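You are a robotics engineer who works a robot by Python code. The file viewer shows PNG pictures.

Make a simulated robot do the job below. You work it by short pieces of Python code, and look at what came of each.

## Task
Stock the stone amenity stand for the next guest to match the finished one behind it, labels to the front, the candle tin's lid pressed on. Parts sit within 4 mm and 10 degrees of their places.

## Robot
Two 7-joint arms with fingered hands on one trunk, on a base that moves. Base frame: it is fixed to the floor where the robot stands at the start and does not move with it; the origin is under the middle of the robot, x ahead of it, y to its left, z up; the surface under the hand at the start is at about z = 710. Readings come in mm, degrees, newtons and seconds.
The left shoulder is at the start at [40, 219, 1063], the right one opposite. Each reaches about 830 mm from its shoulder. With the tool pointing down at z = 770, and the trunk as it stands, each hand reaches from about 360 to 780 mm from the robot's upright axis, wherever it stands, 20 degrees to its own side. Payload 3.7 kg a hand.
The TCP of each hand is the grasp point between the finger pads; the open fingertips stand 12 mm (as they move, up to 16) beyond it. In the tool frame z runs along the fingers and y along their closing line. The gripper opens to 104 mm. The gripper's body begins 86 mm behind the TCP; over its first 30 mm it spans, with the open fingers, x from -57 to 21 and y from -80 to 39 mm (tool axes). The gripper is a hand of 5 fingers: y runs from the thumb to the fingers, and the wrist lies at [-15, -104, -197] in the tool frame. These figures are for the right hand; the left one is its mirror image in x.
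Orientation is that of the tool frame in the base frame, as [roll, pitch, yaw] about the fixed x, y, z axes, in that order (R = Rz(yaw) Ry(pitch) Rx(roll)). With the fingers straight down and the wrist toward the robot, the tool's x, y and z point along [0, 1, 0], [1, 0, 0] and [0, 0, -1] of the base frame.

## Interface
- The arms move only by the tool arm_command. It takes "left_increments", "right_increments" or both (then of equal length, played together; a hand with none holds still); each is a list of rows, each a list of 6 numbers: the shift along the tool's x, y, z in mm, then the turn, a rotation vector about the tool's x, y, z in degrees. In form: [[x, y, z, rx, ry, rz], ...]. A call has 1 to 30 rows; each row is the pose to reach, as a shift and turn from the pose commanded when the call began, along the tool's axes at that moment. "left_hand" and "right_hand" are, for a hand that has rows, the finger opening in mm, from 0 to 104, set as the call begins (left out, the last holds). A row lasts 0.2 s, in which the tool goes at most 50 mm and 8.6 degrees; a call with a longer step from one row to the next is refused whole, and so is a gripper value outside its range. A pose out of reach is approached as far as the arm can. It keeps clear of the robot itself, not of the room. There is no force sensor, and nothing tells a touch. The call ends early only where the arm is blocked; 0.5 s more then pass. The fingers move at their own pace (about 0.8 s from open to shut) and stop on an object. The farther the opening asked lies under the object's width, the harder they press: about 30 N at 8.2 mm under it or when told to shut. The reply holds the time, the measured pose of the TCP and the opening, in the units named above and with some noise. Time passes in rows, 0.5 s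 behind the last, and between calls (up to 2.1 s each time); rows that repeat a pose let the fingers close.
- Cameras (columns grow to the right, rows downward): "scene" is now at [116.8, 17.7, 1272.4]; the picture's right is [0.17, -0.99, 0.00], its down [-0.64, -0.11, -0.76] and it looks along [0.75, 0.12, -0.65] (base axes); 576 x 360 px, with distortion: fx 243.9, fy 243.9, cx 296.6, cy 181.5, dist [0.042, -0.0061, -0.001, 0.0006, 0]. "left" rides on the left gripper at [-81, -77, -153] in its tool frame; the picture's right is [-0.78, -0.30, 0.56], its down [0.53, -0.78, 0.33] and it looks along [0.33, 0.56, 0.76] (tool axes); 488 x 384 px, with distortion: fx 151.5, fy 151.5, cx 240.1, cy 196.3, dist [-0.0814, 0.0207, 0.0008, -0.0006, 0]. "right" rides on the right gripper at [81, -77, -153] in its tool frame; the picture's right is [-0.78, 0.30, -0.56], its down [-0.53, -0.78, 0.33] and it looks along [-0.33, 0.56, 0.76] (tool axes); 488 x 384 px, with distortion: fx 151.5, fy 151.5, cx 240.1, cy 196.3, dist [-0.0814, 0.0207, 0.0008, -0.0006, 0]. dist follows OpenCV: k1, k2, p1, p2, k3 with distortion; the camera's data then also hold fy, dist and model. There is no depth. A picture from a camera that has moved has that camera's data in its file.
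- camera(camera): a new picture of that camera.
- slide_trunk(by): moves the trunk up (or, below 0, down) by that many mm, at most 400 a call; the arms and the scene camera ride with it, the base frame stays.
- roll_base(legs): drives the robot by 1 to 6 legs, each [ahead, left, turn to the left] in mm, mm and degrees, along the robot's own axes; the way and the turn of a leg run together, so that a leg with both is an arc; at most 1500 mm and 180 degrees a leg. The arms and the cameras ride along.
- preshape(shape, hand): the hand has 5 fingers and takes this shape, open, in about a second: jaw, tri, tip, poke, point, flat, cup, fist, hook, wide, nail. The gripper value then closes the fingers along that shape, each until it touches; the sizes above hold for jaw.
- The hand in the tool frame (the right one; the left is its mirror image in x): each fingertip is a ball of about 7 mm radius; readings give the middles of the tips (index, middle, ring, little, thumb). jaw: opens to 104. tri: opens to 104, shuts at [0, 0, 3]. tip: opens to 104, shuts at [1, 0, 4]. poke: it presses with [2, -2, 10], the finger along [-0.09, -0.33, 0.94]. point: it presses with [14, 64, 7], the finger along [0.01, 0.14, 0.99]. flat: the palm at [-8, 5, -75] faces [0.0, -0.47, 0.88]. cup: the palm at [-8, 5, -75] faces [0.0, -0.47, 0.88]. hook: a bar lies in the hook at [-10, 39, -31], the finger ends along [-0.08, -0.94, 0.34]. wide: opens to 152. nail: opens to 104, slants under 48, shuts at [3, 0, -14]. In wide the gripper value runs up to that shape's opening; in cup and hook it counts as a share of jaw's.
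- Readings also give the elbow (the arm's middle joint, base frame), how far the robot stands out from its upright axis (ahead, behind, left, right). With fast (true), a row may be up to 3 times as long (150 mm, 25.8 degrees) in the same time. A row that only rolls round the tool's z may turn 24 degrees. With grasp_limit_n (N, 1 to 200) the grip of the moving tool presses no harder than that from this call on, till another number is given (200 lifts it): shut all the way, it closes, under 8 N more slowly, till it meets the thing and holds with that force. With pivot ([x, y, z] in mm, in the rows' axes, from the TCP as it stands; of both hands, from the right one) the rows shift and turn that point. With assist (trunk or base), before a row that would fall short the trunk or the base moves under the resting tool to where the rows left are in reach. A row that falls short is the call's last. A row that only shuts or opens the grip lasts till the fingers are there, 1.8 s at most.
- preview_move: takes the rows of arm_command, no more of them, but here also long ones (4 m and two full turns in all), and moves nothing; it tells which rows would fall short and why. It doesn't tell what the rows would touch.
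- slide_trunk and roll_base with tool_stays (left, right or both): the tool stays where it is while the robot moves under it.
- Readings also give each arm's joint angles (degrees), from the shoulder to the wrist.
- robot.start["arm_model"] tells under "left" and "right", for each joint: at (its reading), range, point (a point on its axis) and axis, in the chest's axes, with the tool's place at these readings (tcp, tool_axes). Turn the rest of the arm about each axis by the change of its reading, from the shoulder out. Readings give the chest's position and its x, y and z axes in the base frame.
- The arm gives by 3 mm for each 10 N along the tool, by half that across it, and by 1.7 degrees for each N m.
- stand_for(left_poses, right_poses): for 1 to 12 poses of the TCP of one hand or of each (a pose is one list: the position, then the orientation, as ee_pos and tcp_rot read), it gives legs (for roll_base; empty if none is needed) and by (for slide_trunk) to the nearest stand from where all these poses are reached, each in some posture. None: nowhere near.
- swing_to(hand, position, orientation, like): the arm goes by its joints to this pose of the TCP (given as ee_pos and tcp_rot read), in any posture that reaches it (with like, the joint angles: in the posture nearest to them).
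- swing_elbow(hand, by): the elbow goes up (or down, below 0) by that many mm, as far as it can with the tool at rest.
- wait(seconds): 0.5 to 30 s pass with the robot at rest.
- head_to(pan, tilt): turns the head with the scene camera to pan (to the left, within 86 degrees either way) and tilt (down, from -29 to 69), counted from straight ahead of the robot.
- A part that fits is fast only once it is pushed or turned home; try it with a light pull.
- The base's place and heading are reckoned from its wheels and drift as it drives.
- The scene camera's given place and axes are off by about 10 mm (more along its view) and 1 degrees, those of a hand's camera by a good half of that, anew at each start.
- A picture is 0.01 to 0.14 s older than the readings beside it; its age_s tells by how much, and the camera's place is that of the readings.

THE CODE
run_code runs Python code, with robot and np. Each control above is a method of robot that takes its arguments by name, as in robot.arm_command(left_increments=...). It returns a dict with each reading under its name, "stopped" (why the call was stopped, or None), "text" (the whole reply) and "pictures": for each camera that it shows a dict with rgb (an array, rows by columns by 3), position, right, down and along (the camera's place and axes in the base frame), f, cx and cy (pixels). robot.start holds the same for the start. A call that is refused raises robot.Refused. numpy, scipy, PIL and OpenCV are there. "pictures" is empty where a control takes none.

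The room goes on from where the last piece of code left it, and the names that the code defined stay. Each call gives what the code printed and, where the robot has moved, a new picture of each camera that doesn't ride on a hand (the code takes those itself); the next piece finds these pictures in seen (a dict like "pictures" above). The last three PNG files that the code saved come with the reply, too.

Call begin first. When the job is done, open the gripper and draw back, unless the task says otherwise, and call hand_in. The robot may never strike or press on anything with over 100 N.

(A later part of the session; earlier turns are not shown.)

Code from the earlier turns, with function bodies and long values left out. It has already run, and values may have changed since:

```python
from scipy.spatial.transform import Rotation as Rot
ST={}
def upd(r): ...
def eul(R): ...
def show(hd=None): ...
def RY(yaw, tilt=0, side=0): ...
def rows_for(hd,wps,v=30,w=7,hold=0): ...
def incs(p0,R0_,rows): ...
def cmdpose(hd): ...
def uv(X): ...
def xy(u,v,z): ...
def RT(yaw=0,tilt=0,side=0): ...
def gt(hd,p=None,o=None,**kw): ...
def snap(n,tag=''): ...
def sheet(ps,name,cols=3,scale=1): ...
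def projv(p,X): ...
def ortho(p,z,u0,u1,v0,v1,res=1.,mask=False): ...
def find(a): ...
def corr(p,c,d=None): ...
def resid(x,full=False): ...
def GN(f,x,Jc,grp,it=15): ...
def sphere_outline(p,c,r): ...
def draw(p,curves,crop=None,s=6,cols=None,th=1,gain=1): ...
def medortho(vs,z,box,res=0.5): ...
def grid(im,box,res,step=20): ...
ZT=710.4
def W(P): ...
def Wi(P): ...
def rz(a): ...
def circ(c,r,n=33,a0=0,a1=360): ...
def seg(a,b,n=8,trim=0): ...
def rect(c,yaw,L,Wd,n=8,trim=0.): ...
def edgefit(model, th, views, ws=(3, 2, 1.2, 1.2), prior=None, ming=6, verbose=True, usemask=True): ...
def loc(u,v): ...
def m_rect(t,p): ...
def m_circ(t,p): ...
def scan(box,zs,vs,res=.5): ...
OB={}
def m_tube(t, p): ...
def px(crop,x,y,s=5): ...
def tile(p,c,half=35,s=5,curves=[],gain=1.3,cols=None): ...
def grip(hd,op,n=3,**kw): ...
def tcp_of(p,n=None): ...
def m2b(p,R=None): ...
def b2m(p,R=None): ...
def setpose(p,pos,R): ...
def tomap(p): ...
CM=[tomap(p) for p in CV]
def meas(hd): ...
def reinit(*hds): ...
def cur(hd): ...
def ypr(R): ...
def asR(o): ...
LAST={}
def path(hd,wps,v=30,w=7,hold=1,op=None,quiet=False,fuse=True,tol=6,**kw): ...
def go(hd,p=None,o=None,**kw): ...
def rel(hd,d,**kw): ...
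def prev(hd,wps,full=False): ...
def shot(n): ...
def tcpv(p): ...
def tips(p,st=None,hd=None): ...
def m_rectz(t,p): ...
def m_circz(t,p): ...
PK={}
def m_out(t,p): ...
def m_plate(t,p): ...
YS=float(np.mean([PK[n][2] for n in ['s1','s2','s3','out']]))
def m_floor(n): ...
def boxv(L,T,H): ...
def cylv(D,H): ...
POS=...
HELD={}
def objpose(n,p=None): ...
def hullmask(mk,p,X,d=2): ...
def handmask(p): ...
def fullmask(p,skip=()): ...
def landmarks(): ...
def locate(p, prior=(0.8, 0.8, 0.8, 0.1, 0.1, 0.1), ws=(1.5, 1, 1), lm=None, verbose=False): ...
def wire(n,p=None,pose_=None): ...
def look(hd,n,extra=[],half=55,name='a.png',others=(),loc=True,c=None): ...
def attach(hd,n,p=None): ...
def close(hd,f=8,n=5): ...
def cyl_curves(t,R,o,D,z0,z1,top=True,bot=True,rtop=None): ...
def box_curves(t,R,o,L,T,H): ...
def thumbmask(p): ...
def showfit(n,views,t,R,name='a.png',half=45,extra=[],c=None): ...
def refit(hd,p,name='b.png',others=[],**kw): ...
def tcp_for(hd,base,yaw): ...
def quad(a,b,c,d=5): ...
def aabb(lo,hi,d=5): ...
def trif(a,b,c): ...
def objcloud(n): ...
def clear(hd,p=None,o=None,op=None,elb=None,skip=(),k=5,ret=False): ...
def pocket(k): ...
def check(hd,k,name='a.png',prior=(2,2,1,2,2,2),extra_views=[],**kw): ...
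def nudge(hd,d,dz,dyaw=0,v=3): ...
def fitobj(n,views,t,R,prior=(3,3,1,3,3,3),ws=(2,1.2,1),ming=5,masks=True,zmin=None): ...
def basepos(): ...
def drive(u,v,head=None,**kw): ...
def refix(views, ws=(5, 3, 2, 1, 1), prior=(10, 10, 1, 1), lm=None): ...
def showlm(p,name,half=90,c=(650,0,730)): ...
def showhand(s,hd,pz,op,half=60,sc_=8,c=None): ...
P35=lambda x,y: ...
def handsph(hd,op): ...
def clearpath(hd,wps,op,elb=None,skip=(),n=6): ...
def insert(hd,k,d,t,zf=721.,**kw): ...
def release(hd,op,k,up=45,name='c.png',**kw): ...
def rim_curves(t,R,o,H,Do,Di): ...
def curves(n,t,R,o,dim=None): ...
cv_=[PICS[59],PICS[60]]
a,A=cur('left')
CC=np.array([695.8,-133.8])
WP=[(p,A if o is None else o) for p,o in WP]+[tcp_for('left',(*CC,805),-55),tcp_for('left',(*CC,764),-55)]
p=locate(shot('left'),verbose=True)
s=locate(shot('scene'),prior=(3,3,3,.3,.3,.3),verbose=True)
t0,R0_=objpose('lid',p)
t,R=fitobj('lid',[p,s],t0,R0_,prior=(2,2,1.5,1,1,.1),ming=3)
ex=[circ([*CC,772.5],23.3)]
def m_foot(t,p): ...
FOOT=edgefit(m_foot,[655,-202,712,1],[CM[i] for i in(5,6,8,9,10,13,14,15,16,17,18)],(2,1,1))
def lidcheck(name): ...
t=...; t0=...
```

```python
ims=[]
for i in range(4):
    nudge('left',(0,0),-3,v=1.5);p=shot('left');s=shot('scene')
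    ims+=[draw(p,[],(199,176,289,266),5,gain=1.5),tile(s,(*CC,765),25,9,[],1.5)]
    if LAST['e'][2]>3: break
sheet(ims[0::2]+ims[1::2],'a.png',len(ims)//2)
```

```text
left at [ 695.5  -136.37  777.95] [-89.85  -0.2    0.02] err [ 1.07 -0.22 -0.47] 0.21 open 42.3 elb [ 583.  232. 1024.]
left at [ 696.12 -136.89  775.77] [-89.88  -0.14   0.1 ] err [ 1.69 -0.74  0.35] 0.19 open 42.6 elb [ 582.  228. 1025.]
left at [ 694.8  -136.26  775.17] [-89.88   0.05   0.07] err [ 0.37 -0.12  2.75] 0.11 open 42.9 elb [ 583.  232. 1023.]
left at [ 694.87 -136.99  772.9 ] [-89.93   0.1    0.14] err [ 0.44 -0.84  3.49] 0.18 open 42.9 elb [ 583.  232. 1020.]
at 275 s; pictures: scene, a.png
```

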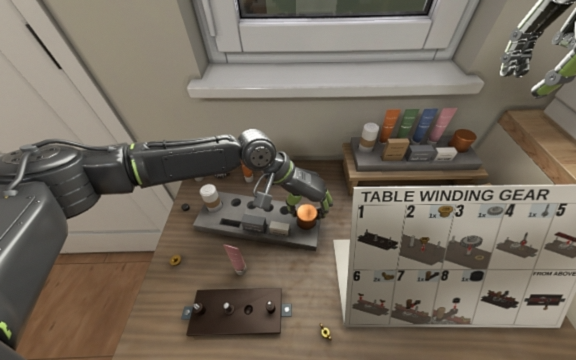

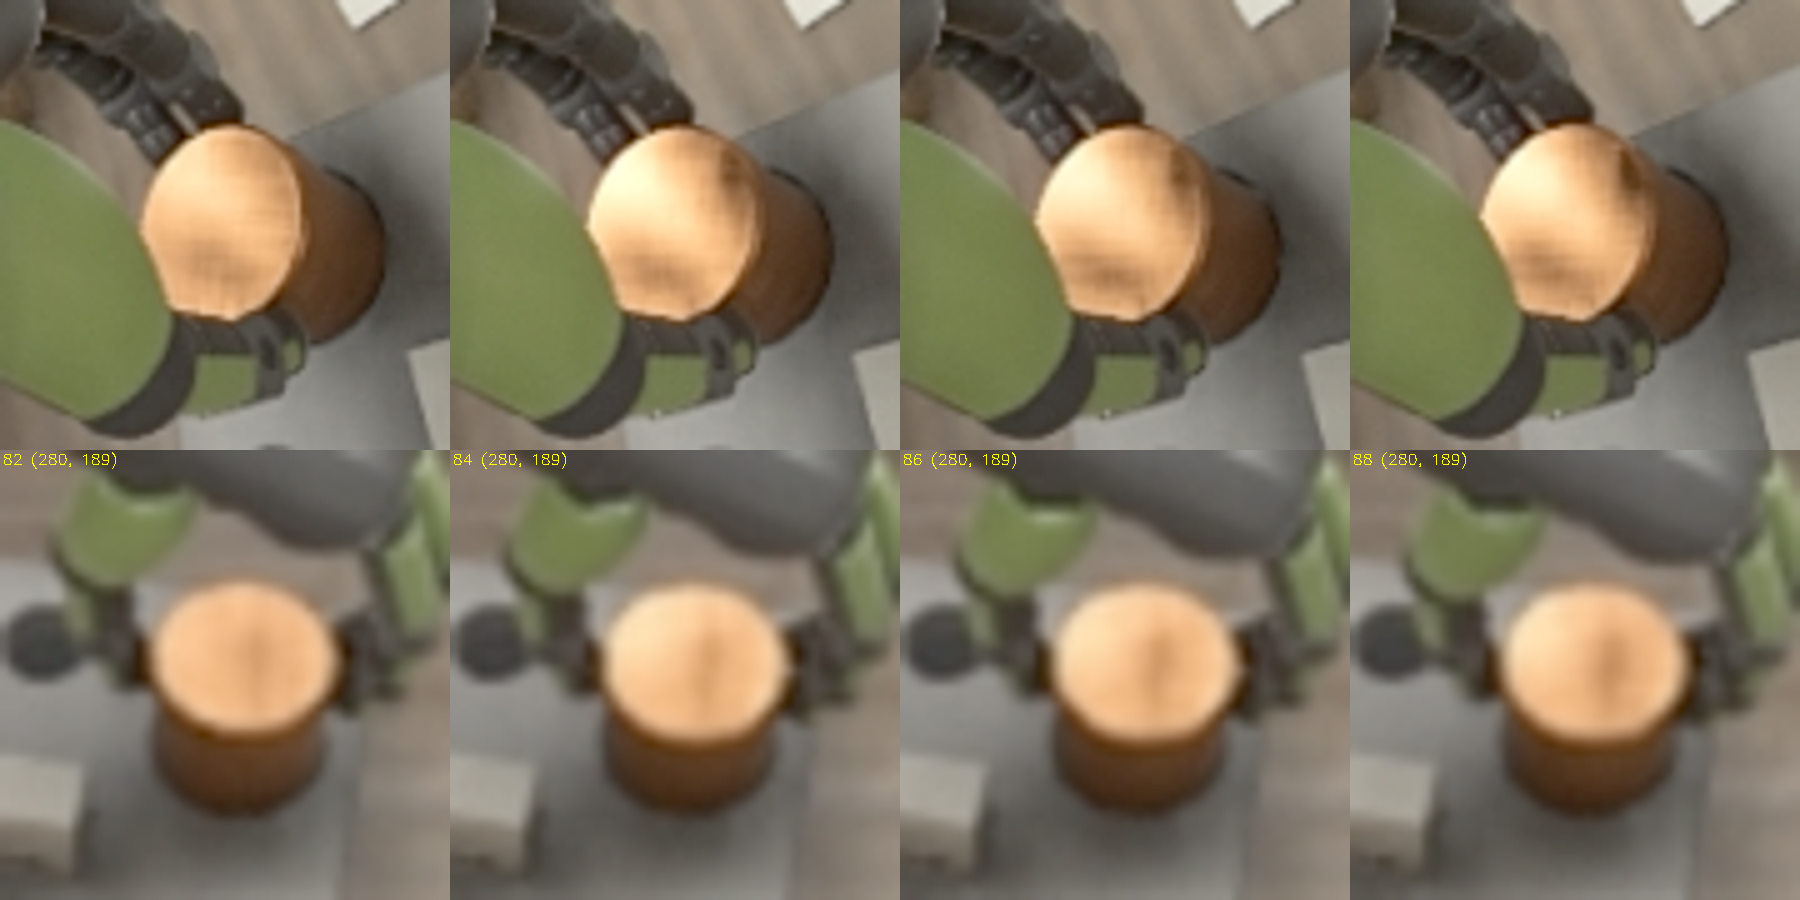

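```python
nudge('left',(0,0),3,v=1.5)
grip('left',64,4);HELD.pop('left');POS['lid']=(np.array([*CC,765.]),np.eye(3))
lv1=[locate(shot('left'))]
rel('left',(0,0,40),v=8,fuse=False);lv1.append(locate(shot('left')))
go('left',(720,-90,830),(-60,0,0),v=12,hold=2);lv1.append(locate(shot('left')))
lv1.append(locate(shot('scene'),prior=(3,3,3,.3,.3,.3)))
t,R=fitobj('lid',lv1,*POS['lid'],prior=(2,2,4,3,3,.1),ming=3);print(t,Rot.from_matrix(R).as_euler('xyz',degrees=True));LID1=(t,R)
showfit('lid',lv1,t,R,'a.png',half=35)
```

```text
left at [ 695.08 -136.37  773.44] [-89.94  -0.04   0.  ] err [ 0.65 -0.22  1.02] 0.04 open 42.9 elb [ 583.  232. 1020.]
left at [ 695.24 -136.35  812.31] [-89.91  -0.07   0.07] err [ 0.82 -0.2  -0.11] 0.11 open 65.1 elb [ 586.  233. 1042.]
left at [720.9  -88.83 829.21] [-59.96   0.31   0.03] err [ 0.9   1.17 -0.79] 0.32 open 65.1 elb [ 565.  279. 1065.]
[ 1.92  0.31 -1.32 -7.81 -3.07  0.  ] n 139 med 0.148
[ 698.16 -134.61  763.77] [-7.82 -3.06  0.21]
at 281 s; pictures: scene, a.png
```

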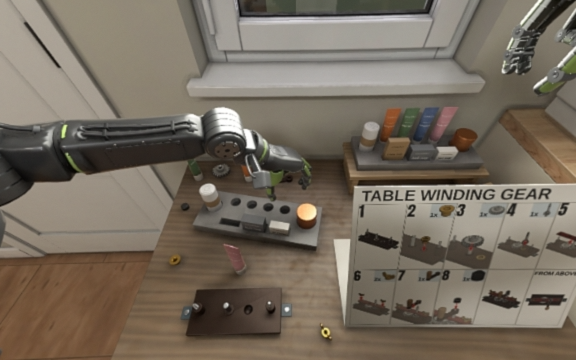

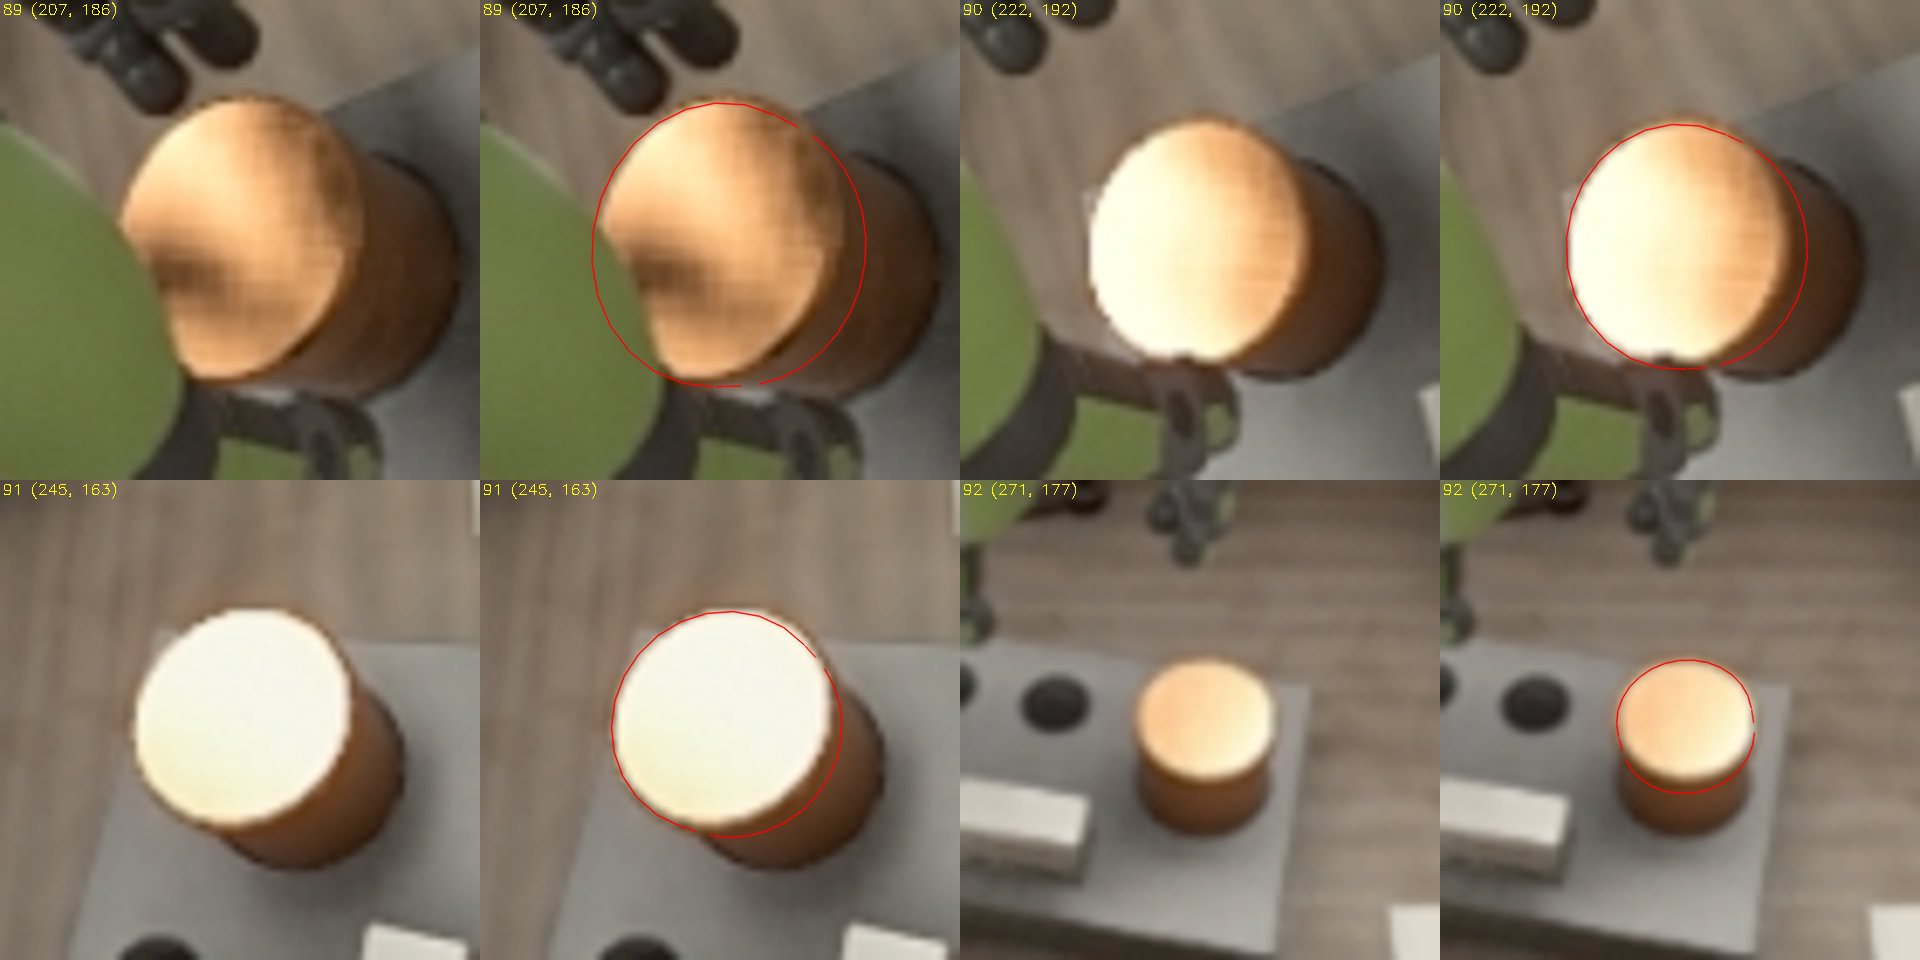

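```python
def m_top(x,p): return [circ([0,0,0],x[5]/2,40)@Rot.from_rotvec([x[3],x[4],0],degrees=True).as_matrix().T+x[:3]]
TOP1=edgefit(m_top,[*CC,776,0,0,47.5],lv1,(2,1.2,1),ming=10)
upd(robot.preshape(shape='poke',hand='left'));print(ST['left_fingertips'],ST['left_opening'])
oP=(-70,0,0);AP=RY(*oP);tipP=np.array([-2,-2,10.])
def pokeat(z,**kw): return go('left',np.array([*CC,z])-AP@tipP,oP,**kw)
pokeat(815,v=12,hold=2);pokeat(785,v=6,hold=2)
p=locate(shot('left'));s=shot('scene');print(tcpv(p)[0]+AP@tipP,[k.round(1) for k in tips(p)])
sheet([tile(q,(*CC,785),40,6,c,1.3) for q in(p,s) for c in([],m_top(TOP1,0)+[sphere_outline(q,k,7) for k in tips(p)])],'a.png',4)
```

```text
[ 696.91 -133.91  776.14   -1.15   -1.57   47.92] n 125 med 0.161
[[-2.2, 4.6, 4.2], [8.3, -2.7, -44.6], [25.3, -6.6, -49.6], [38.3, -7.5, -55.5], [-10.7, 0.5, -38.4]] 0.0
left at [ 699.04 -134.64  823.92] [-70.24  -0.27   0.07] err [ 0.68  0.36 -1.08] 0.37 open 0.0 elb [ 588.  247. 1062.]
left at [ 699.31 -134.81  795.71] [-70.25  -0.23   0.09] err [0.95 0.18 0.71] 0.35 open 0.0 elb [ 584.  243. 1046.]
[ 696.34 -134.62  785.65] [array([ 696.5, -137.7,  792.8]), array([ 705.8, -129.3,  842.7]), array([ 720.2, -120.5,  850.9]), array([ 731.7, -116.2,  857.4]), array([ 692.4, -135.3,  837.1])]
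at 286 s; pictures: scene, a.png
```

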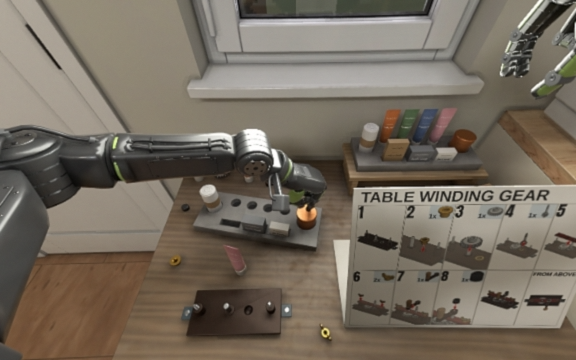

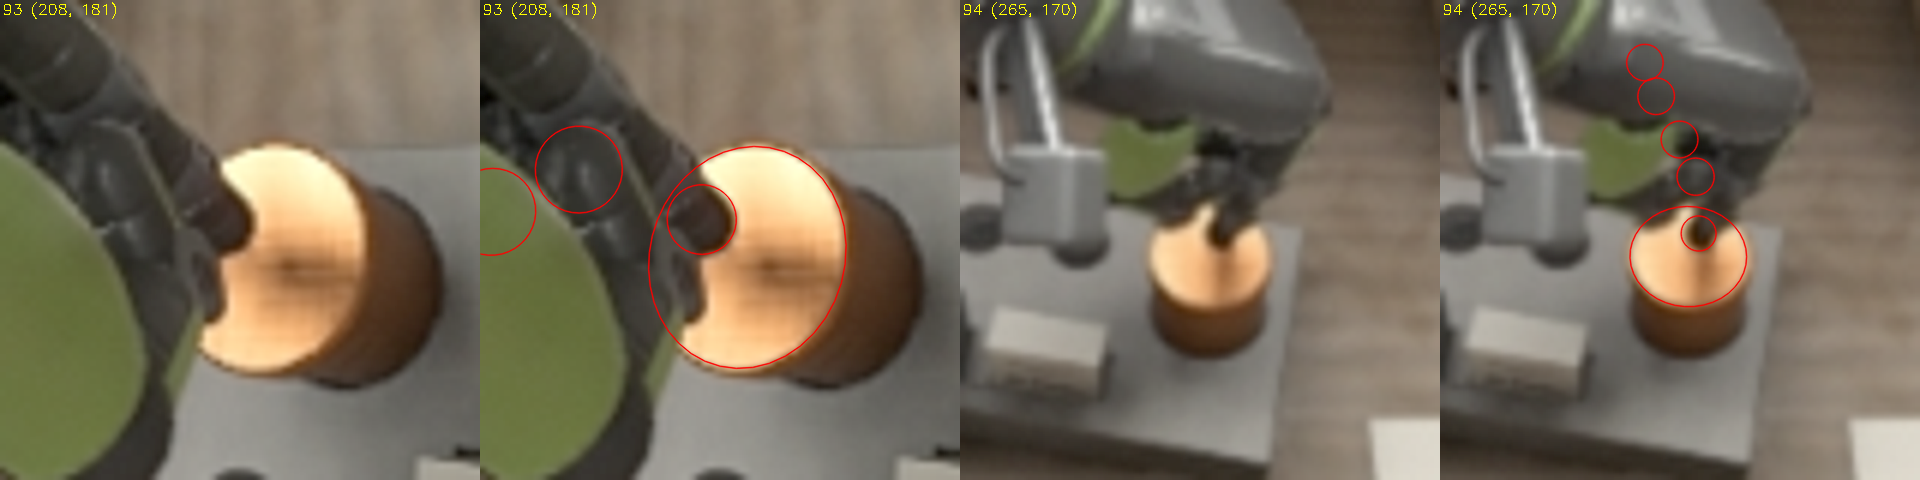

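```python
nudge('left',(.4,3.6),-6,v=2);ims=[]
for i in range(9):
    c,Rr=cur('left');go('left',c+[0,0,-2.5],Rr,v=1.5,hold=3,fuse=False,tol=16,quiet=True)
    p=shot('left');s=shot('scene');print(i,'cmd',round(c[2]-2.5,1),'meas',LAST['p'],'err',LAST['e'],'tip',ST['left_fingertips'][0],'tipz',tips(p)[0])
    ims+=[tile(s,(*CC,765),20,6,[],1.4)]
    if LAST['e'][2]>10.5: break
sheet(ims,'a.png',5)
upd(robot.wait(seconds=.5))
c,Rr=cur('left');go('left',(c[0],c[1],800),Rr,v=3,hold=2,fuse=False)
go('left',(720,-90,830),(-60,0,0),v=12,hold=2);lv2=[locate(shot('left')),locate(shot('scene'),prior=(3,3,3,.3,.3,.3))]
TOPa=edgefit(m_top,TOP1,lv1[2:],(1.5,1),ming=10);TOP2=edgefit(m_top,TOP1,lv2,(2,1.2,1),ming=10)
sheet([tile(q,(*CC,765),30,8,m_top(TOP1,0),1.5) for q in lv1[2:]+lv2],'b.png',4)
```

```text
left at [ 698.38 -131.82  789.43] [-70.26  -0.29  -0.03] err [-0.62 -0.47  0.25] 0.31 open 0.0 elb [ 583.  244. 1044.]
0 cmd 786.7 meas [ 699.32 -131.14  788.34] err [0.32 0.21 1.66] tip [-1.8, 0.9, 3.6] tipz [ 697.93 -132.58  784.73]
1 cmd 784.2 meas [ 700.07 -132.03  786.66] err [ 1.07 -0.68  2.48] tip [-1.8, 0.9, 3.6] tipz [ 698.68 -133.5   783.07]
2 cmd 781.7 meas [ 699.38 -132.74  786.95] err [ 0.38 -1.39  5.27] tip [-2.0, -1.5, 3.2] tipz [ 697.   -132.02  783.74]
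3 cmd 779.2 meas [ 699.31 -132.62  787.07] err [ 0.31 -1.27  7.89] tip [-2.0, -1.5, 3.2] tipz [ 696.93 -131.91  783.86]
4 cmd 776.7 meas [ 699.7  -133.18  787.73] err [ 0.7  -1.83 11.05] tip [-2.3, 0.5, 3.0] tipz [ 697.72 -134.46  784.73]
left at [ 698.36 -131.76  799.97] [-70.24  -0.18   0.02] err [-0.65 -0.41 -0.03] 0.22 open 0.0 elb [ 581.  245. 1048.]
left at [719.08 -90.95 830.82] [-60.01   0.18  -0.2 ] err [-0.92 -0.95  0.82] 0.27 open 0.0 elb [ 567.  277. 1063.]
[ 696.68 -133.89  776.34   -1.29   -0.97   48.13] n 80 med 0.112
numpy/_core/fromnumeric.py:3860: RuntimeWarning: Mean of empty slice.
  return _methods._mean(a, axis=axis, dtype=dtype,
numpy/_core/_methods.py:144: RuntimeWarning: invalid value encountered in scalar divide
  ret = ret.dtype.type(ret / rcount)
[ 696.91 -133.91  776.14   -1.15   -1.57   47.92] n 0 med nan
at 297 s; pictures: scene, a.png, b.png
```

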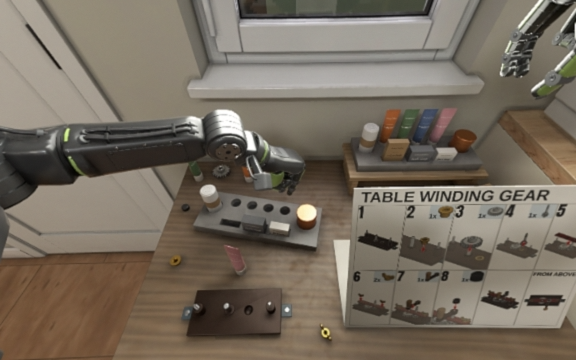

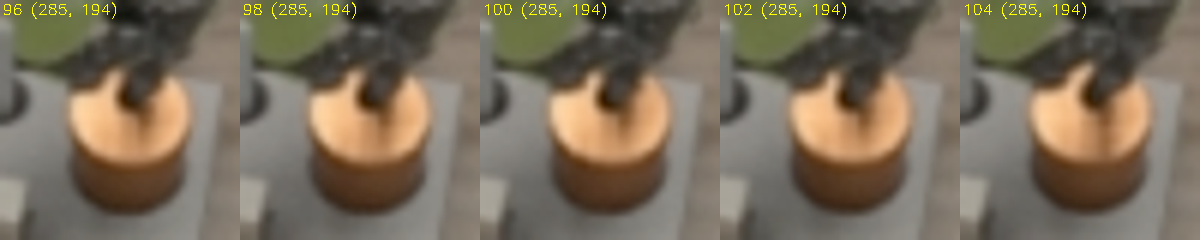

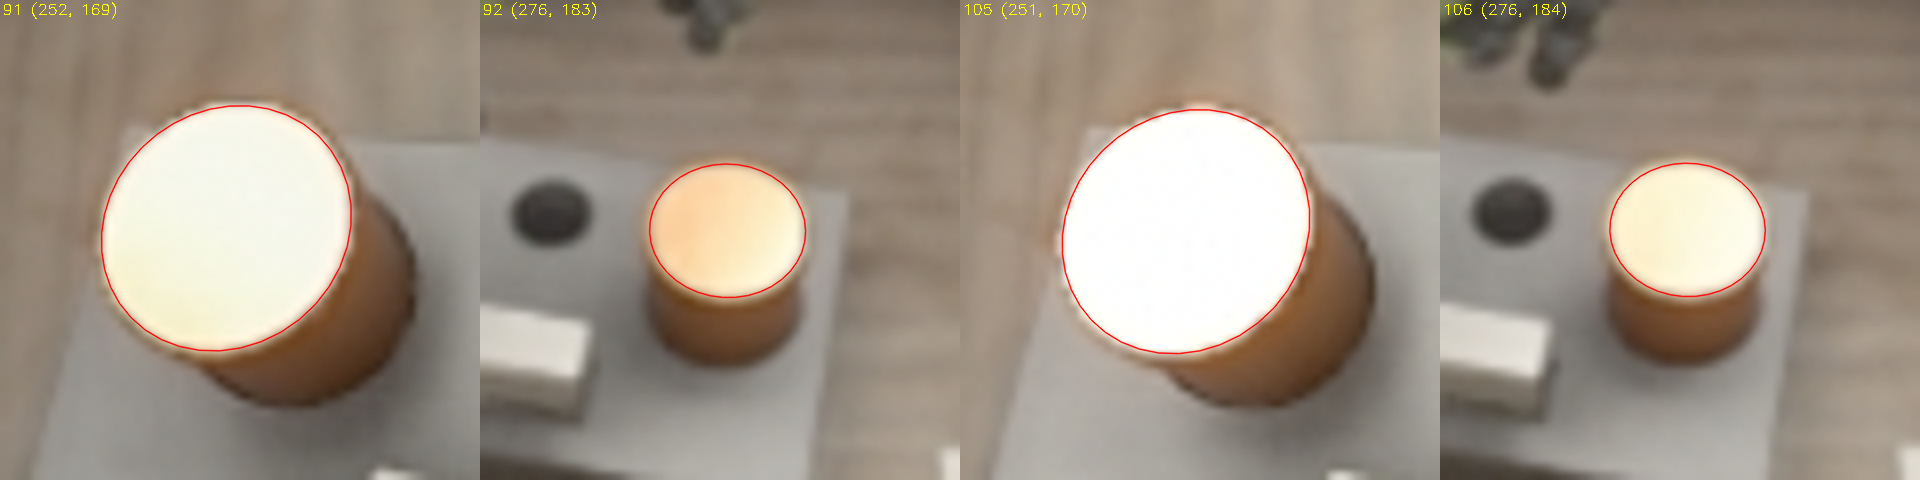

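```python
for p in lv2: p['mask']=thumbmask(p)
TOP2=edgefit(m_top,TOP1,lv2,(2,1.2,1),ming=10)
def m_ro(x,p):
    o=p['position'];a=np.degrees(np.arctan2(o[1]-x[1],o[0]-x[0]));return [circ(x[:3],x[3]/2,20,a+95,a+265)]
def m_ri(x,p):
    o=p['position'];a=np.degrees(np.arctan2(o[1]-x[1],o[0]-x[0]));return [circ(x[:3],x[3]/2,20,a-80,a+80)]
for p in cv_: p['mask']=thumbmask(p)
ro=edgefit(m_ro,[*CC,774,46.5],cv_,(1,.8),prior=[.3,.3,9,9]);ri=edgefit(m_ri,[*CC,774,43.5],cv_,(1,.8),prior=[.3,.3,9,9])
ims=[]
for z in(772,775): ims+=[tile(q,(*CC,768),28,8,[circ([*CC,z],23.2),circ([*CC,z],21.7)],1.3) for q in cv_[:4]]
sheet(ims,'a.png',4);robot.wait(seconds=.5);
```

```text
[ 696.77 -133.67  776.62   -0.54   -1.65   48.24] n 80 med 0.07
[ 696.37 -133.93  772.68   45.65] n 84 med 0.197
[ 696.32 -133.39  773.83   45.17] n 93 med 0.208
at 298 s; pictures: scene, a.png
```

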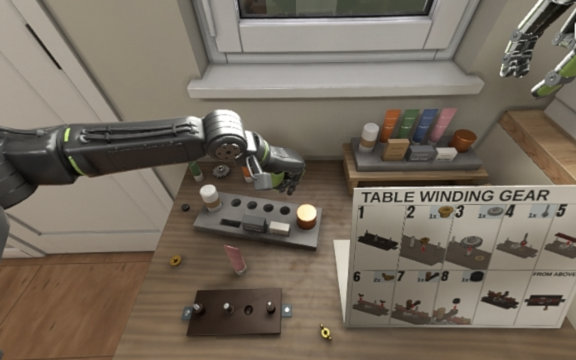

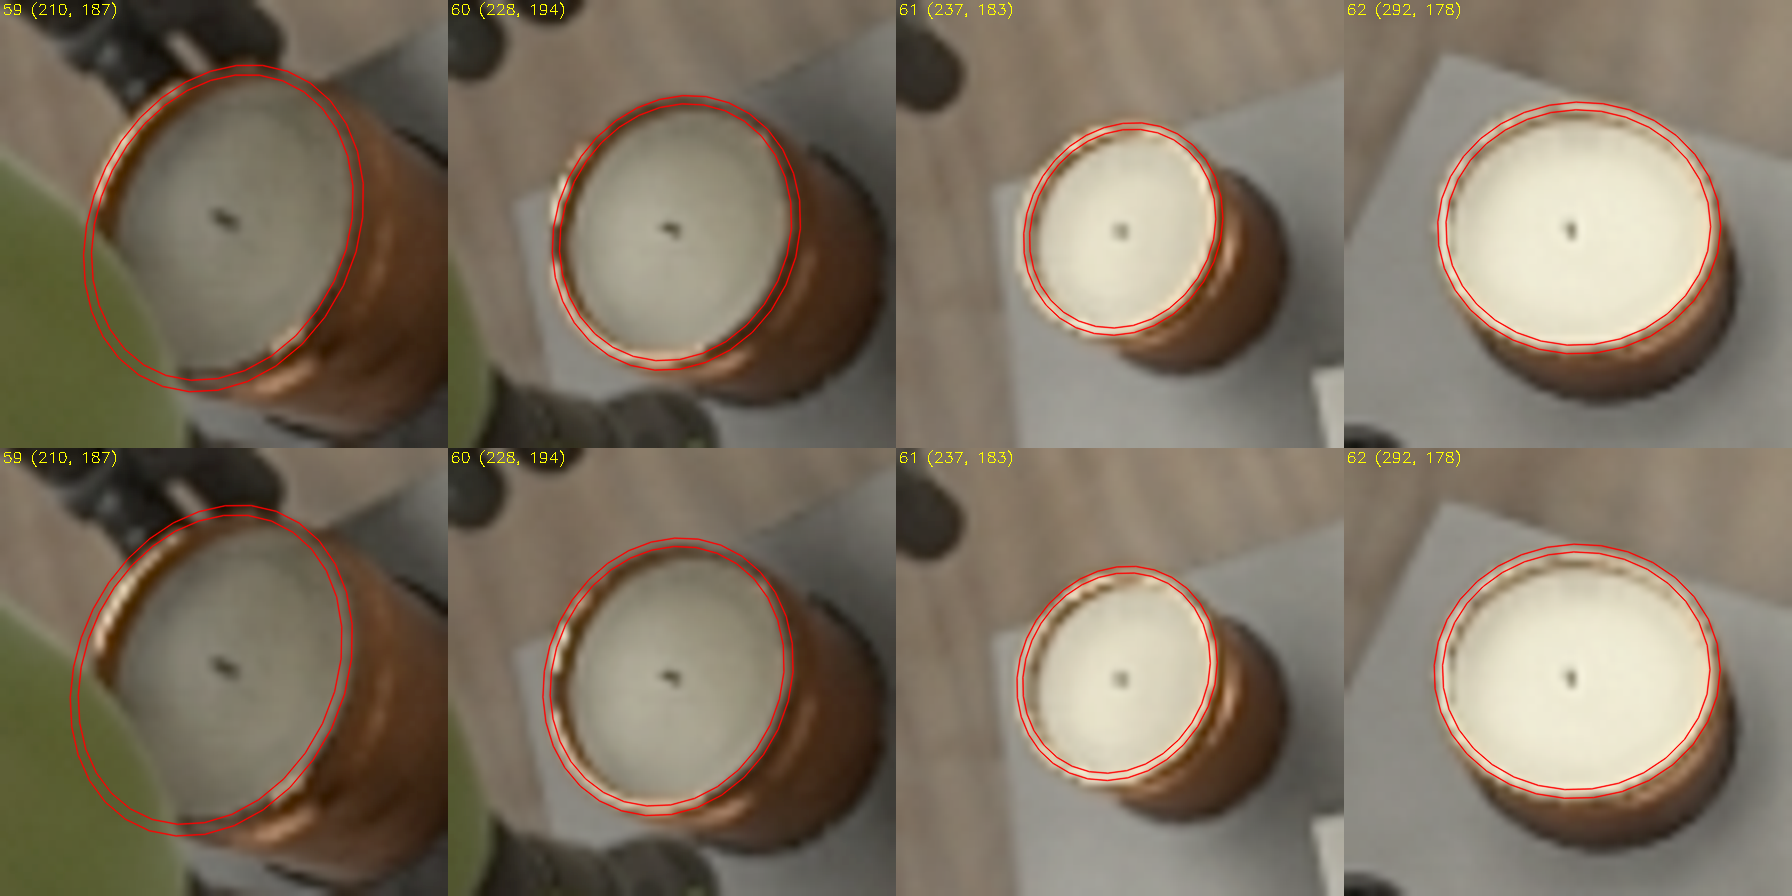

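```python
POS['lid']=(np.array([696.7,-133.8,765.]),np.eye(3));POS['candle']=(np.array([696.4,-133.7,720.5]),np.eye(3))
TB=np.array([24.3,18.,121.,34.4,1.,1.])  # cap dia, cap height, height, crimp width, exponents
def tube_curves(t,R,o,tb=None):
    D,hc,H,cw,ea,eb=TB if tb is None else tb
    ol=R.T@(o-t);a=np.degrees(np.arctan2(ol[1],ol[0]));s=np.degrees(np.arccos(min(1,D/2/np.hypot(ol[0],ol[1]))))
    cs=[circ([0,0,0],D/2,14,a-s*.9,a+s*.9),circ([0,0,hc],D/2,12,a-s*.75,a+s*.75),seg([0,cw/2,H],[0,-cw/2,H],12,.05)]
    k=np.linspace(.05,.95,16);z=hc+(H-hc)*k;ry=D/2+(cw-D)/2*k**ea;rx=.8+(D/2-.8)*(1-k**eb)
    ph=np.radians(np.arange(0,360,2.));rings=np.stack([rx[:,None]*np.cos(ph),ry[:,None]*np.sin(ph),z[:,None]+0*ph],-1)
    dz=np.gradient(rings,axis=0);dp=np.roll(rings,-1,1)-np.roll(rings,1,1);f=(np.cross(dp,dz)*(ol-rings)).sum(-1)
    if np.all(f.max(1)>0) and np.all(f.min(1)<0):
        for sg in(1,-1):
            pts=[]
            for i in range(len(k)):
                g=sg*f[i];j=np.nonzero((g>0)&(np.roll(g,-1)<=0))[0][0];j2=(j+1)%len(ph);w=g[j]/(g[j]-g[j2]);pts.append(rings[i,j]*(1-w)+rings[i,j2]*w)
            cs.append(np.array(pts))
    else: cs+=[np.stack([0*z,sg*ry,z],1) for sg in(1,-1)]
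    return [c@R.T+t for c in cs]
tv={'green':[CM[i] for i in(5,8,9,10,11,19,20)],'orange':[CM[i] for i in(8,9,10,11,18,19,20,21)],'pink':[CM[i] for i in(10,11,21,13)]}
for n in tv:
    o_=OB[n];x=edgefit(lambda x,p:tube_curves(np.array([x[0],x[1],ZT]),rz(x[2]),p['position'],x[3:]),[o_[0],o_[1],o_[2],*TB],tv[n],(1.5,1,1),prior=[3,3,3,1,2,2,1,.2,.2]);OB[n+'2']=x
    POS[n]=(np.array([x[0],x[1],ZT]),rz(x[2]))
TB=np.mean([OB[n+'2'][3:] for n in tv],0);print(TB)
upd(robot.preshape(shape='tri',hand='left'))
t,R=POS['pink'];yp=OB['pink2'][2];oK=(yp,0,0)
WP=[cur('left'),((690,-40,900),(-30,0,0)),((t[0],t[1],900),oK),((t[0],t[1],811),oK)]
clearpath('left',WP,30,(420,330,1050),skip=['pink']);prev('left',[(a,asR(b)) for a,b in WP[1:]])
path('left',WP[1:3],v=20,w=5,hold=2,op=30);go('left',(t[0],t[1],850),oK,v=12,hold=2)
p=locate(shot('left'));t,R=fitobj('pink',[p],*POS['pink'],prior=(2,2,.5,.3,.3,3));showfit('pink',[p,shot('scene')],t,R,'a.png',half=55)
```

```text
[864.45 194.04  89.07  23.34  23.19 121.62  33.48   0.2    1.69] n 494 med 0.159
[860.51  38.85  49.29  23.12  23.79 121.11  34.87   0.57   1.91] n 567 med 0.12
[578.93  20.57 -15.77  24.07   2.44 119.88  35.65   1.29   1.27] n 274 med 0.16
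[ 23.51  16.47 120.87  34.67   0.69   1.62]
[(44, 'lid', 'tip', (719, -90, 830)), (47, 'candle', 'tip', (719, -90, 830)), (65, 'white', 'tip', (719, -90, 830)), (66, 'gray', 'tip', (719, -90, 830)), (71, 'pins', 'tip', (578, 20, 811))]
left hand would fall short: row 2, 3 (row 2: joint 4 at its end (1 is at the shoulder); short by 44.0 mm and 5.0 degrees; the last pose is in reach with the trunk moved by 50.0 mm; with assist the robot looks for a place from which the rows are in reach)
!! err [ 37.71 -20.05  -0.93] 4.937177587477591 at [616.63   0.53 899.07]
t: 301.7
left_ee_pos: [574.8, 225.4, 899.2]
left_tcp_rot: [179.6, 0.2, 90.7]
left_opening: 31.3
left_shape: tri
left_fingertips: [[-9.4, 22.3, 3.9], [9.4, 22.0, 3.9], [25.1, -7.6, -55.3], [35.7, -7.8, -61.7], [0.3, -22.7, 4.0]]
left_joint angles: [87.9, 52.4, -89.7, 143.9, 52.5, -78.4, 74.4]
left_elbow: [349.0, 509.2, 1096.5]
left hand out of reach, approached as far as the arm can: row 12 (row 12
Traceback (most recent call last):
  File "code69", line 28, in <module>
    path('left',WP[1:3],v=20,w=5,hold=2,op=30);go('left',(t[0],t[1],850),oK,v=12,hold=2)
    ~~~~^^^^^^^^^^^^^^^^^^^^^^^^^^^^^^^^^^^^^^
  File "code25", line 44, in path
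    raise RuntimeError('move off')
RuntimeError: move off
at 302 s; pictures: scene
```

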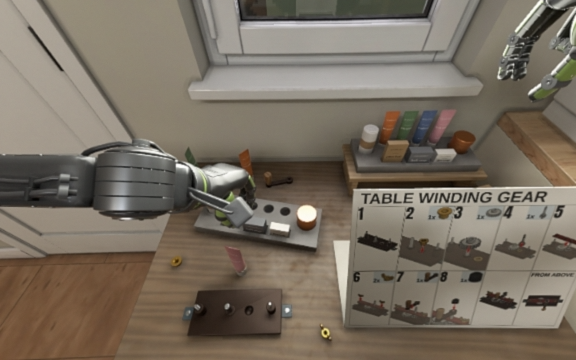

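```python
TB=np.array([23.4,22.5,121.2,34.4,.55,1.8])
def must(hd,wps):
    r=prev(hd,[(a,asR(b)) for a,b in wps])
    if 'every row is in reach' not in r['text']: raise RuntimeError('preview')
r=upd(robot.slide_trunk(by=130,tool_stays='both'));upd(robot.wait(seconds=.5));reinit();show()
t,R=POS['pink']
must('left',[((t[0],t[1],880),oK),((t[0],t[1],811),oK),((t[0],t[1],890),oK),((*PK['t4'][:2],890),(YS,0,0)),((*PK['t4'][:2],821),(YS,0,0))])
go('left',(t[0],t[1],880),oK,v=15,hold=2);go('left',(t[0],t[1],850),oK,v=12,hold=2)
p=locate(shot('left'));t,R=fitobj('pink',[p],*POS['pink'],prior=(2,2,.5,.3,.3,3));showfit('pink',[p,shot('scene')],t,R,'a.png',half=55)
```

```text
left [575.9, 226.2, 899.8] [179.9, 0.1, 90.6] open 31.2 J [69.7, 50.6, -101.9, 136.4, 23.9, -70.0, 78.2] elb [346.4, 499.6, 1152.7]
right [768.4, -128.4, 1127.4] [-179.8, -0.2, 111.1] open 36.3 J [120.6, 77.8, -101.6, 131.4, -103.0, 77.8, -124.4] elb [584.3, -455.4, 1273.1]
t 304.7 base [286.2, -7.0, 21.3] trunk [-471.0, 0.0]
every row is in reach
left at [578.36  21.31 880.48] [-15.64   0.03  -0.05] err [-0.56  0.74  0.48] 0.14 open 31.2 elb [ 477.  354. 1132.]
left at [577.91  21.49 850.07] [-15.69  -0.02  -0.09] err [-1.02  0.91  0.07] 0.12 open 31.2 elb [ 475.  352. 1122.]
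[1.13 0.78 0.02 0.01 0.58 0.85] n 61 med 0.143
at 307 s; pictures: scene, a.png
```

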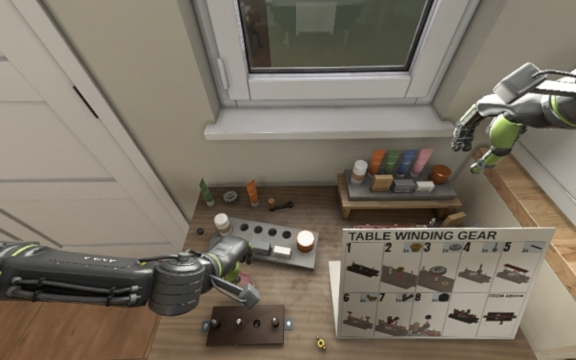

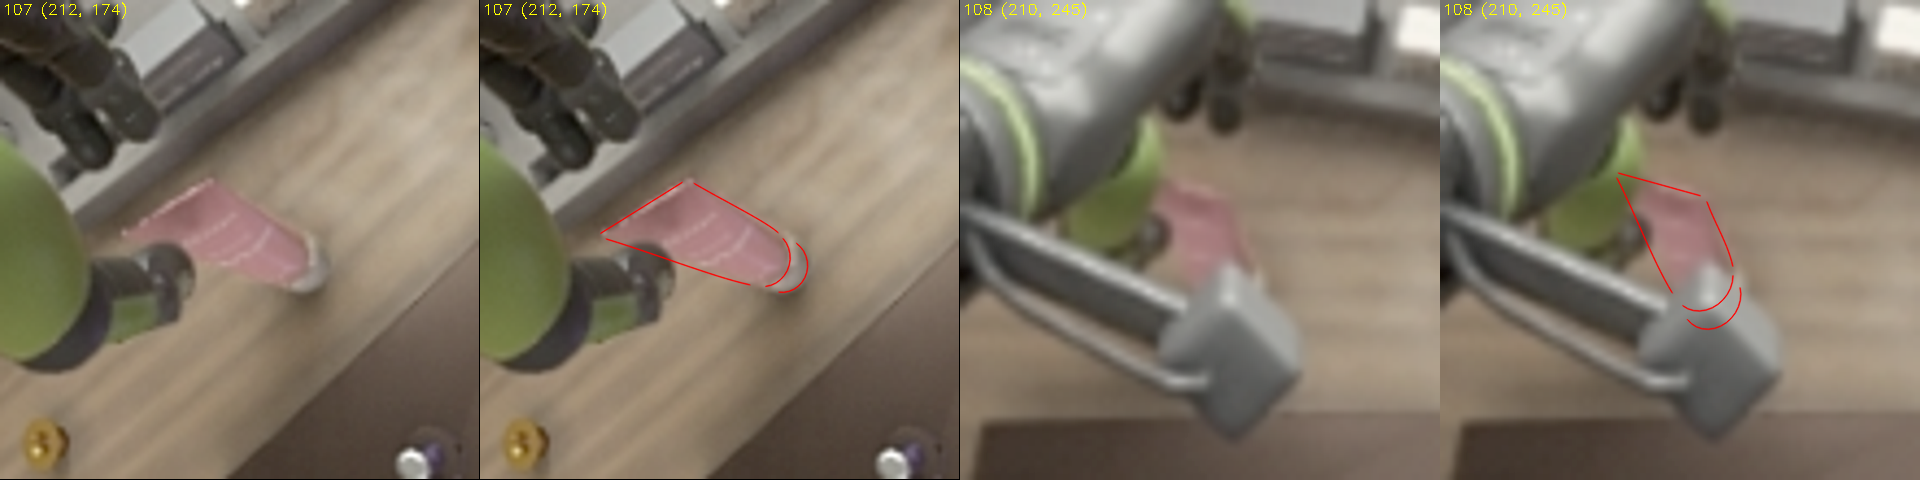

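```python
def pick_tube(hd,n,o,z=810,f=10,lift=(0,0,10)):
    t,R=POS[n]
    go(hd,(t[0],t[1],z+8),o,v=8,hold=2)
    p=locate(shot(hd));t2,R2=fitobj(n,[p],t,R,prior=(2,2,.5,.3,.3,3));a,A=tcpv(p);d=(t2+R2@[0,0,z-ZT]-a)[:2];print('tube-tcp',d)
    nudge(hd,d*.8,-8);grip(hd,18,2)
    p0=locate(shot(hd));POS[n]=fitobj(n,[p0],t2,R2,prior=(2,2,.3,.3,.3,3))
    close(hd,f)
    p1=locate(shot(hd));attach(hd,n,p1);t1,R1=refit(hd,p1,prior=(2,2,.5,3,3,4))
    rel(hd,lift,v=3,fuse=False)
    p2=locate(shot(hd));t,R=refit(hd,p2,prior=(2,2,1,4,4,4),ws=(3,2,1.2,1));print(ST[hd+'_opening'],ST[hd+'_fingertips'])
    showfit(n,[p1],t1,R1,'b.png',half=55);showfit(n,[p2,shot('scene')],t,R,'a.png',half=55)
pick_tube('left','pink',(yp+.5,0,0))
```

```text
left at [579.42  19.43 817.89] [-15.19  -0.04   0.09] err [ 0.49 -1.14 -0.11] 0.13 open 31.2 elb [ 474.  340. 1105.]
[ 0.99  0.47  0.03 -0.05  0.81 -0.25] n 56 med 0.165
tube-tcp [-0.41  2.87]
left at [578.33  21.95 809.65] [-15.17  -0.1   -0.03] err [-0.39 -0.64 -0.32] 0.13 open 31.2 elb [ 473.  341. 1103.]
[ 0.08  0.27 -0.02 -0.13 -0.01 -1.19] n 55 med 0.119
open 6.9 [[-8.8, 8.1, 3.9], [8.4, 10.3, 3.7], [0.3, -11.3, 1.6]]
[-0.71 -0.24 -0.1   0.66  1.14 -0.94] n 56 med 0.128
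obj base [576.22  21.9  710.36] tilt/yaw [ -0.1    2.   -18.14] in tool [ 0.14 -2.82 99.49]
left at [577.87  22.62 821.27] [-15.2   -0.01   0.02] err [-0.85  0.03  1.3 ] 0.05 open 7.0 elb [ 471.  344. 1112.]
[ 0.19  0.22 -0.36  0.42 -0.01 -0.18] n 57 med 0.154
obj base [576.39  23.64 721.25] tilt/yaw [  0.39   2.06 -18.3 ] in tool [ 1.05 -2.84 99.84]
7.0 [[-8.8, 8.1, 3.9], [8.4, 10.3, 3.7], [24.4, -5.1, -64.9], [36.8, -5.2, -70.8], [0.1, -11.2, 3.0]]
at 315 s; pictures: scene, b.png, a.png
```

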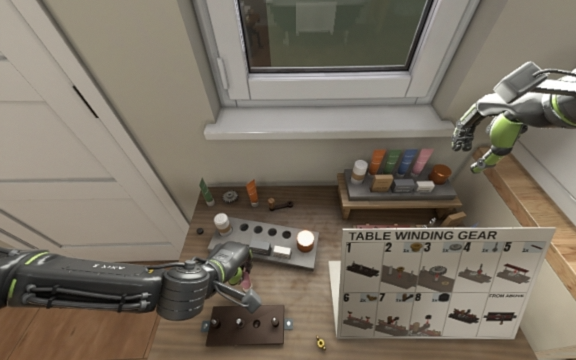

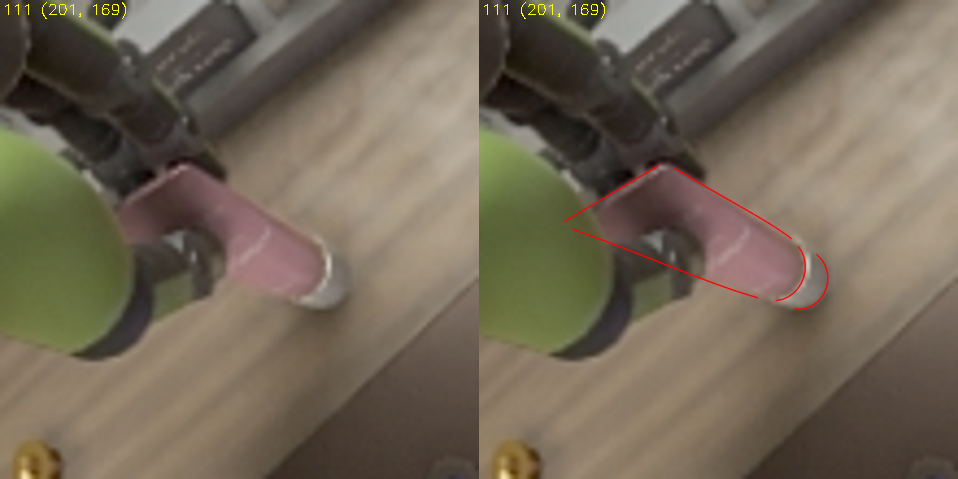

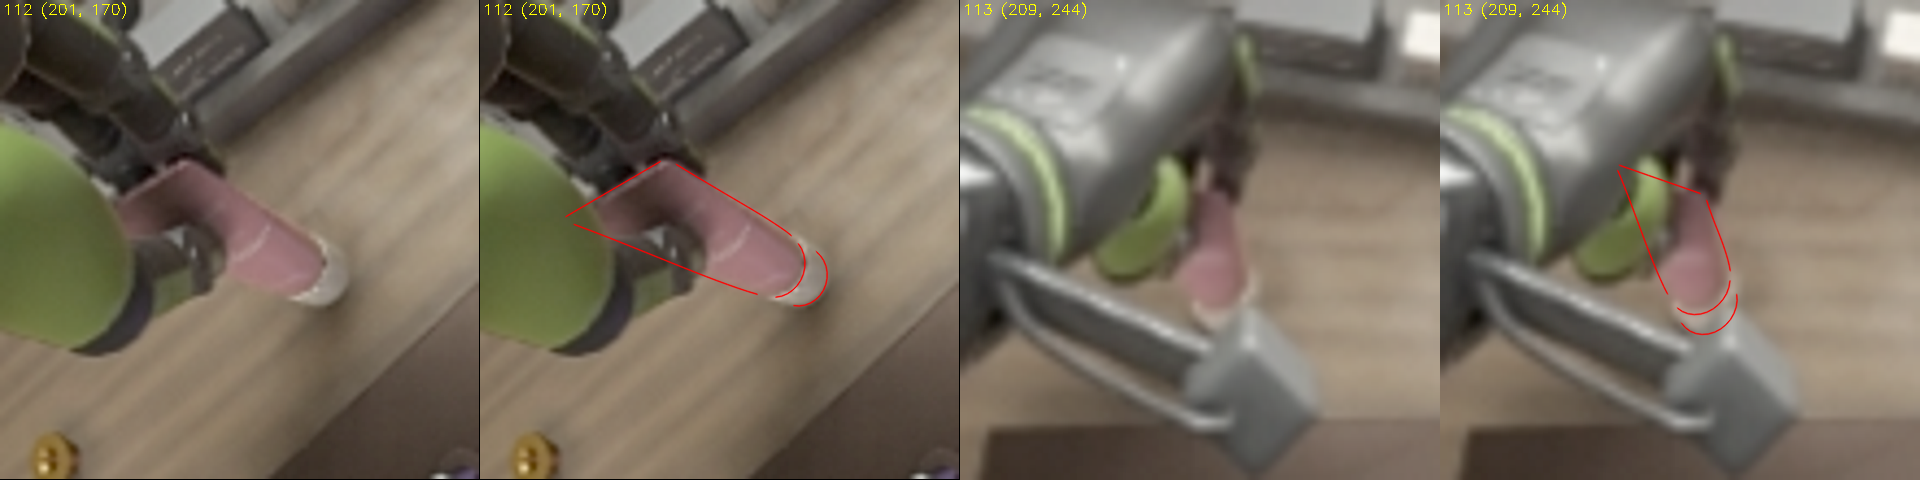

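```python
K='t4';WP=[cur('left'),(cur('left')[0]+[0,0,62],cur('left')[1]),tcp_for('left',(*PK[K][:2],785),YS),tcp_for('left',(*PK[K][:2],721),YS)]
clearpath('left',WP,10,(480,280,1100));must('left',WP[1:])
path('left',WP[1:3],v=12,w=4,hold=2)
go('left',*tcp_for('left',(*PK[K][:2],756),YS),v=8,hold=2)
d,t,R=check('left',K,'b.png')
go('left',*tcp_for('left',(*PK[K][:2],741),YS),v=5,hold=2);clear('left')
d,t,R=check('left',K,extra_views=['scene'])
```

```text
[(37, 'sign', 'cam', (728, -76, 820)), (48, 'lid', 'tip', (728, -76, 820)), (51, 'candle', 'tip', (728, -76, 820)), (62, 'white', 'tip', (728, -76, 820)), (65, 'gray', 'tip', (728, -76, 820))]
every row is in reach
left at [728.48 -79.52 885.21] [-7.89  2.04 -0.69] err [-0.26 -2.52  0.32] 0.34 open 7.0 elb [ 570.  239. 1127.]
left at [728.39 -78.12 856.41] [-7.39  2.06 -0.58] err [-0.35 -1.12  0.52] 0.19 open 7.0 elb [ 561.  234. 1110.]
[-0.21 -0.15 -0.23 -2.23 -1.11 -3.7 ] n 53 med 0.136
obj base [730.78 -82.11 756.42] tilt/yaw [ -2.02  -1.58 -14.17] in tool [ -2.47  -0.96 100.09]
to pocket [-1.34  5.12] yaw err -3.4301613298116003 base z 756.4222927282374 open 7.0
left at [727.37 -77.16 840.47] [-3.84  0.63  1.7 ] err [-1.75  0.07 -0.65] 0.18 open 5.9 elb [ 568.  223. 1101.]
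clear [(34, 'sign', 'cam'), (65, 'lid', 'tip'), (67, 'candle', 'tip'), (80, 'white', 'tip'), (81, 'gray', 'tip')]
[-0.49  0.09  0.06  1.47  1.86  1.48] n 56 med 0.224
obj base [724.42 -74.79 741.18] tilt/yaw [ 1.19  2.19 -9.1 ] in tool [-0.33 -4.58 99.96]
to pocket [ 5.03 -2.2 ] yaw err 1.638127408302438 base z 741.1831870808783 open 5.9
at 322 s; pictures: scene, b.png, a.png
```

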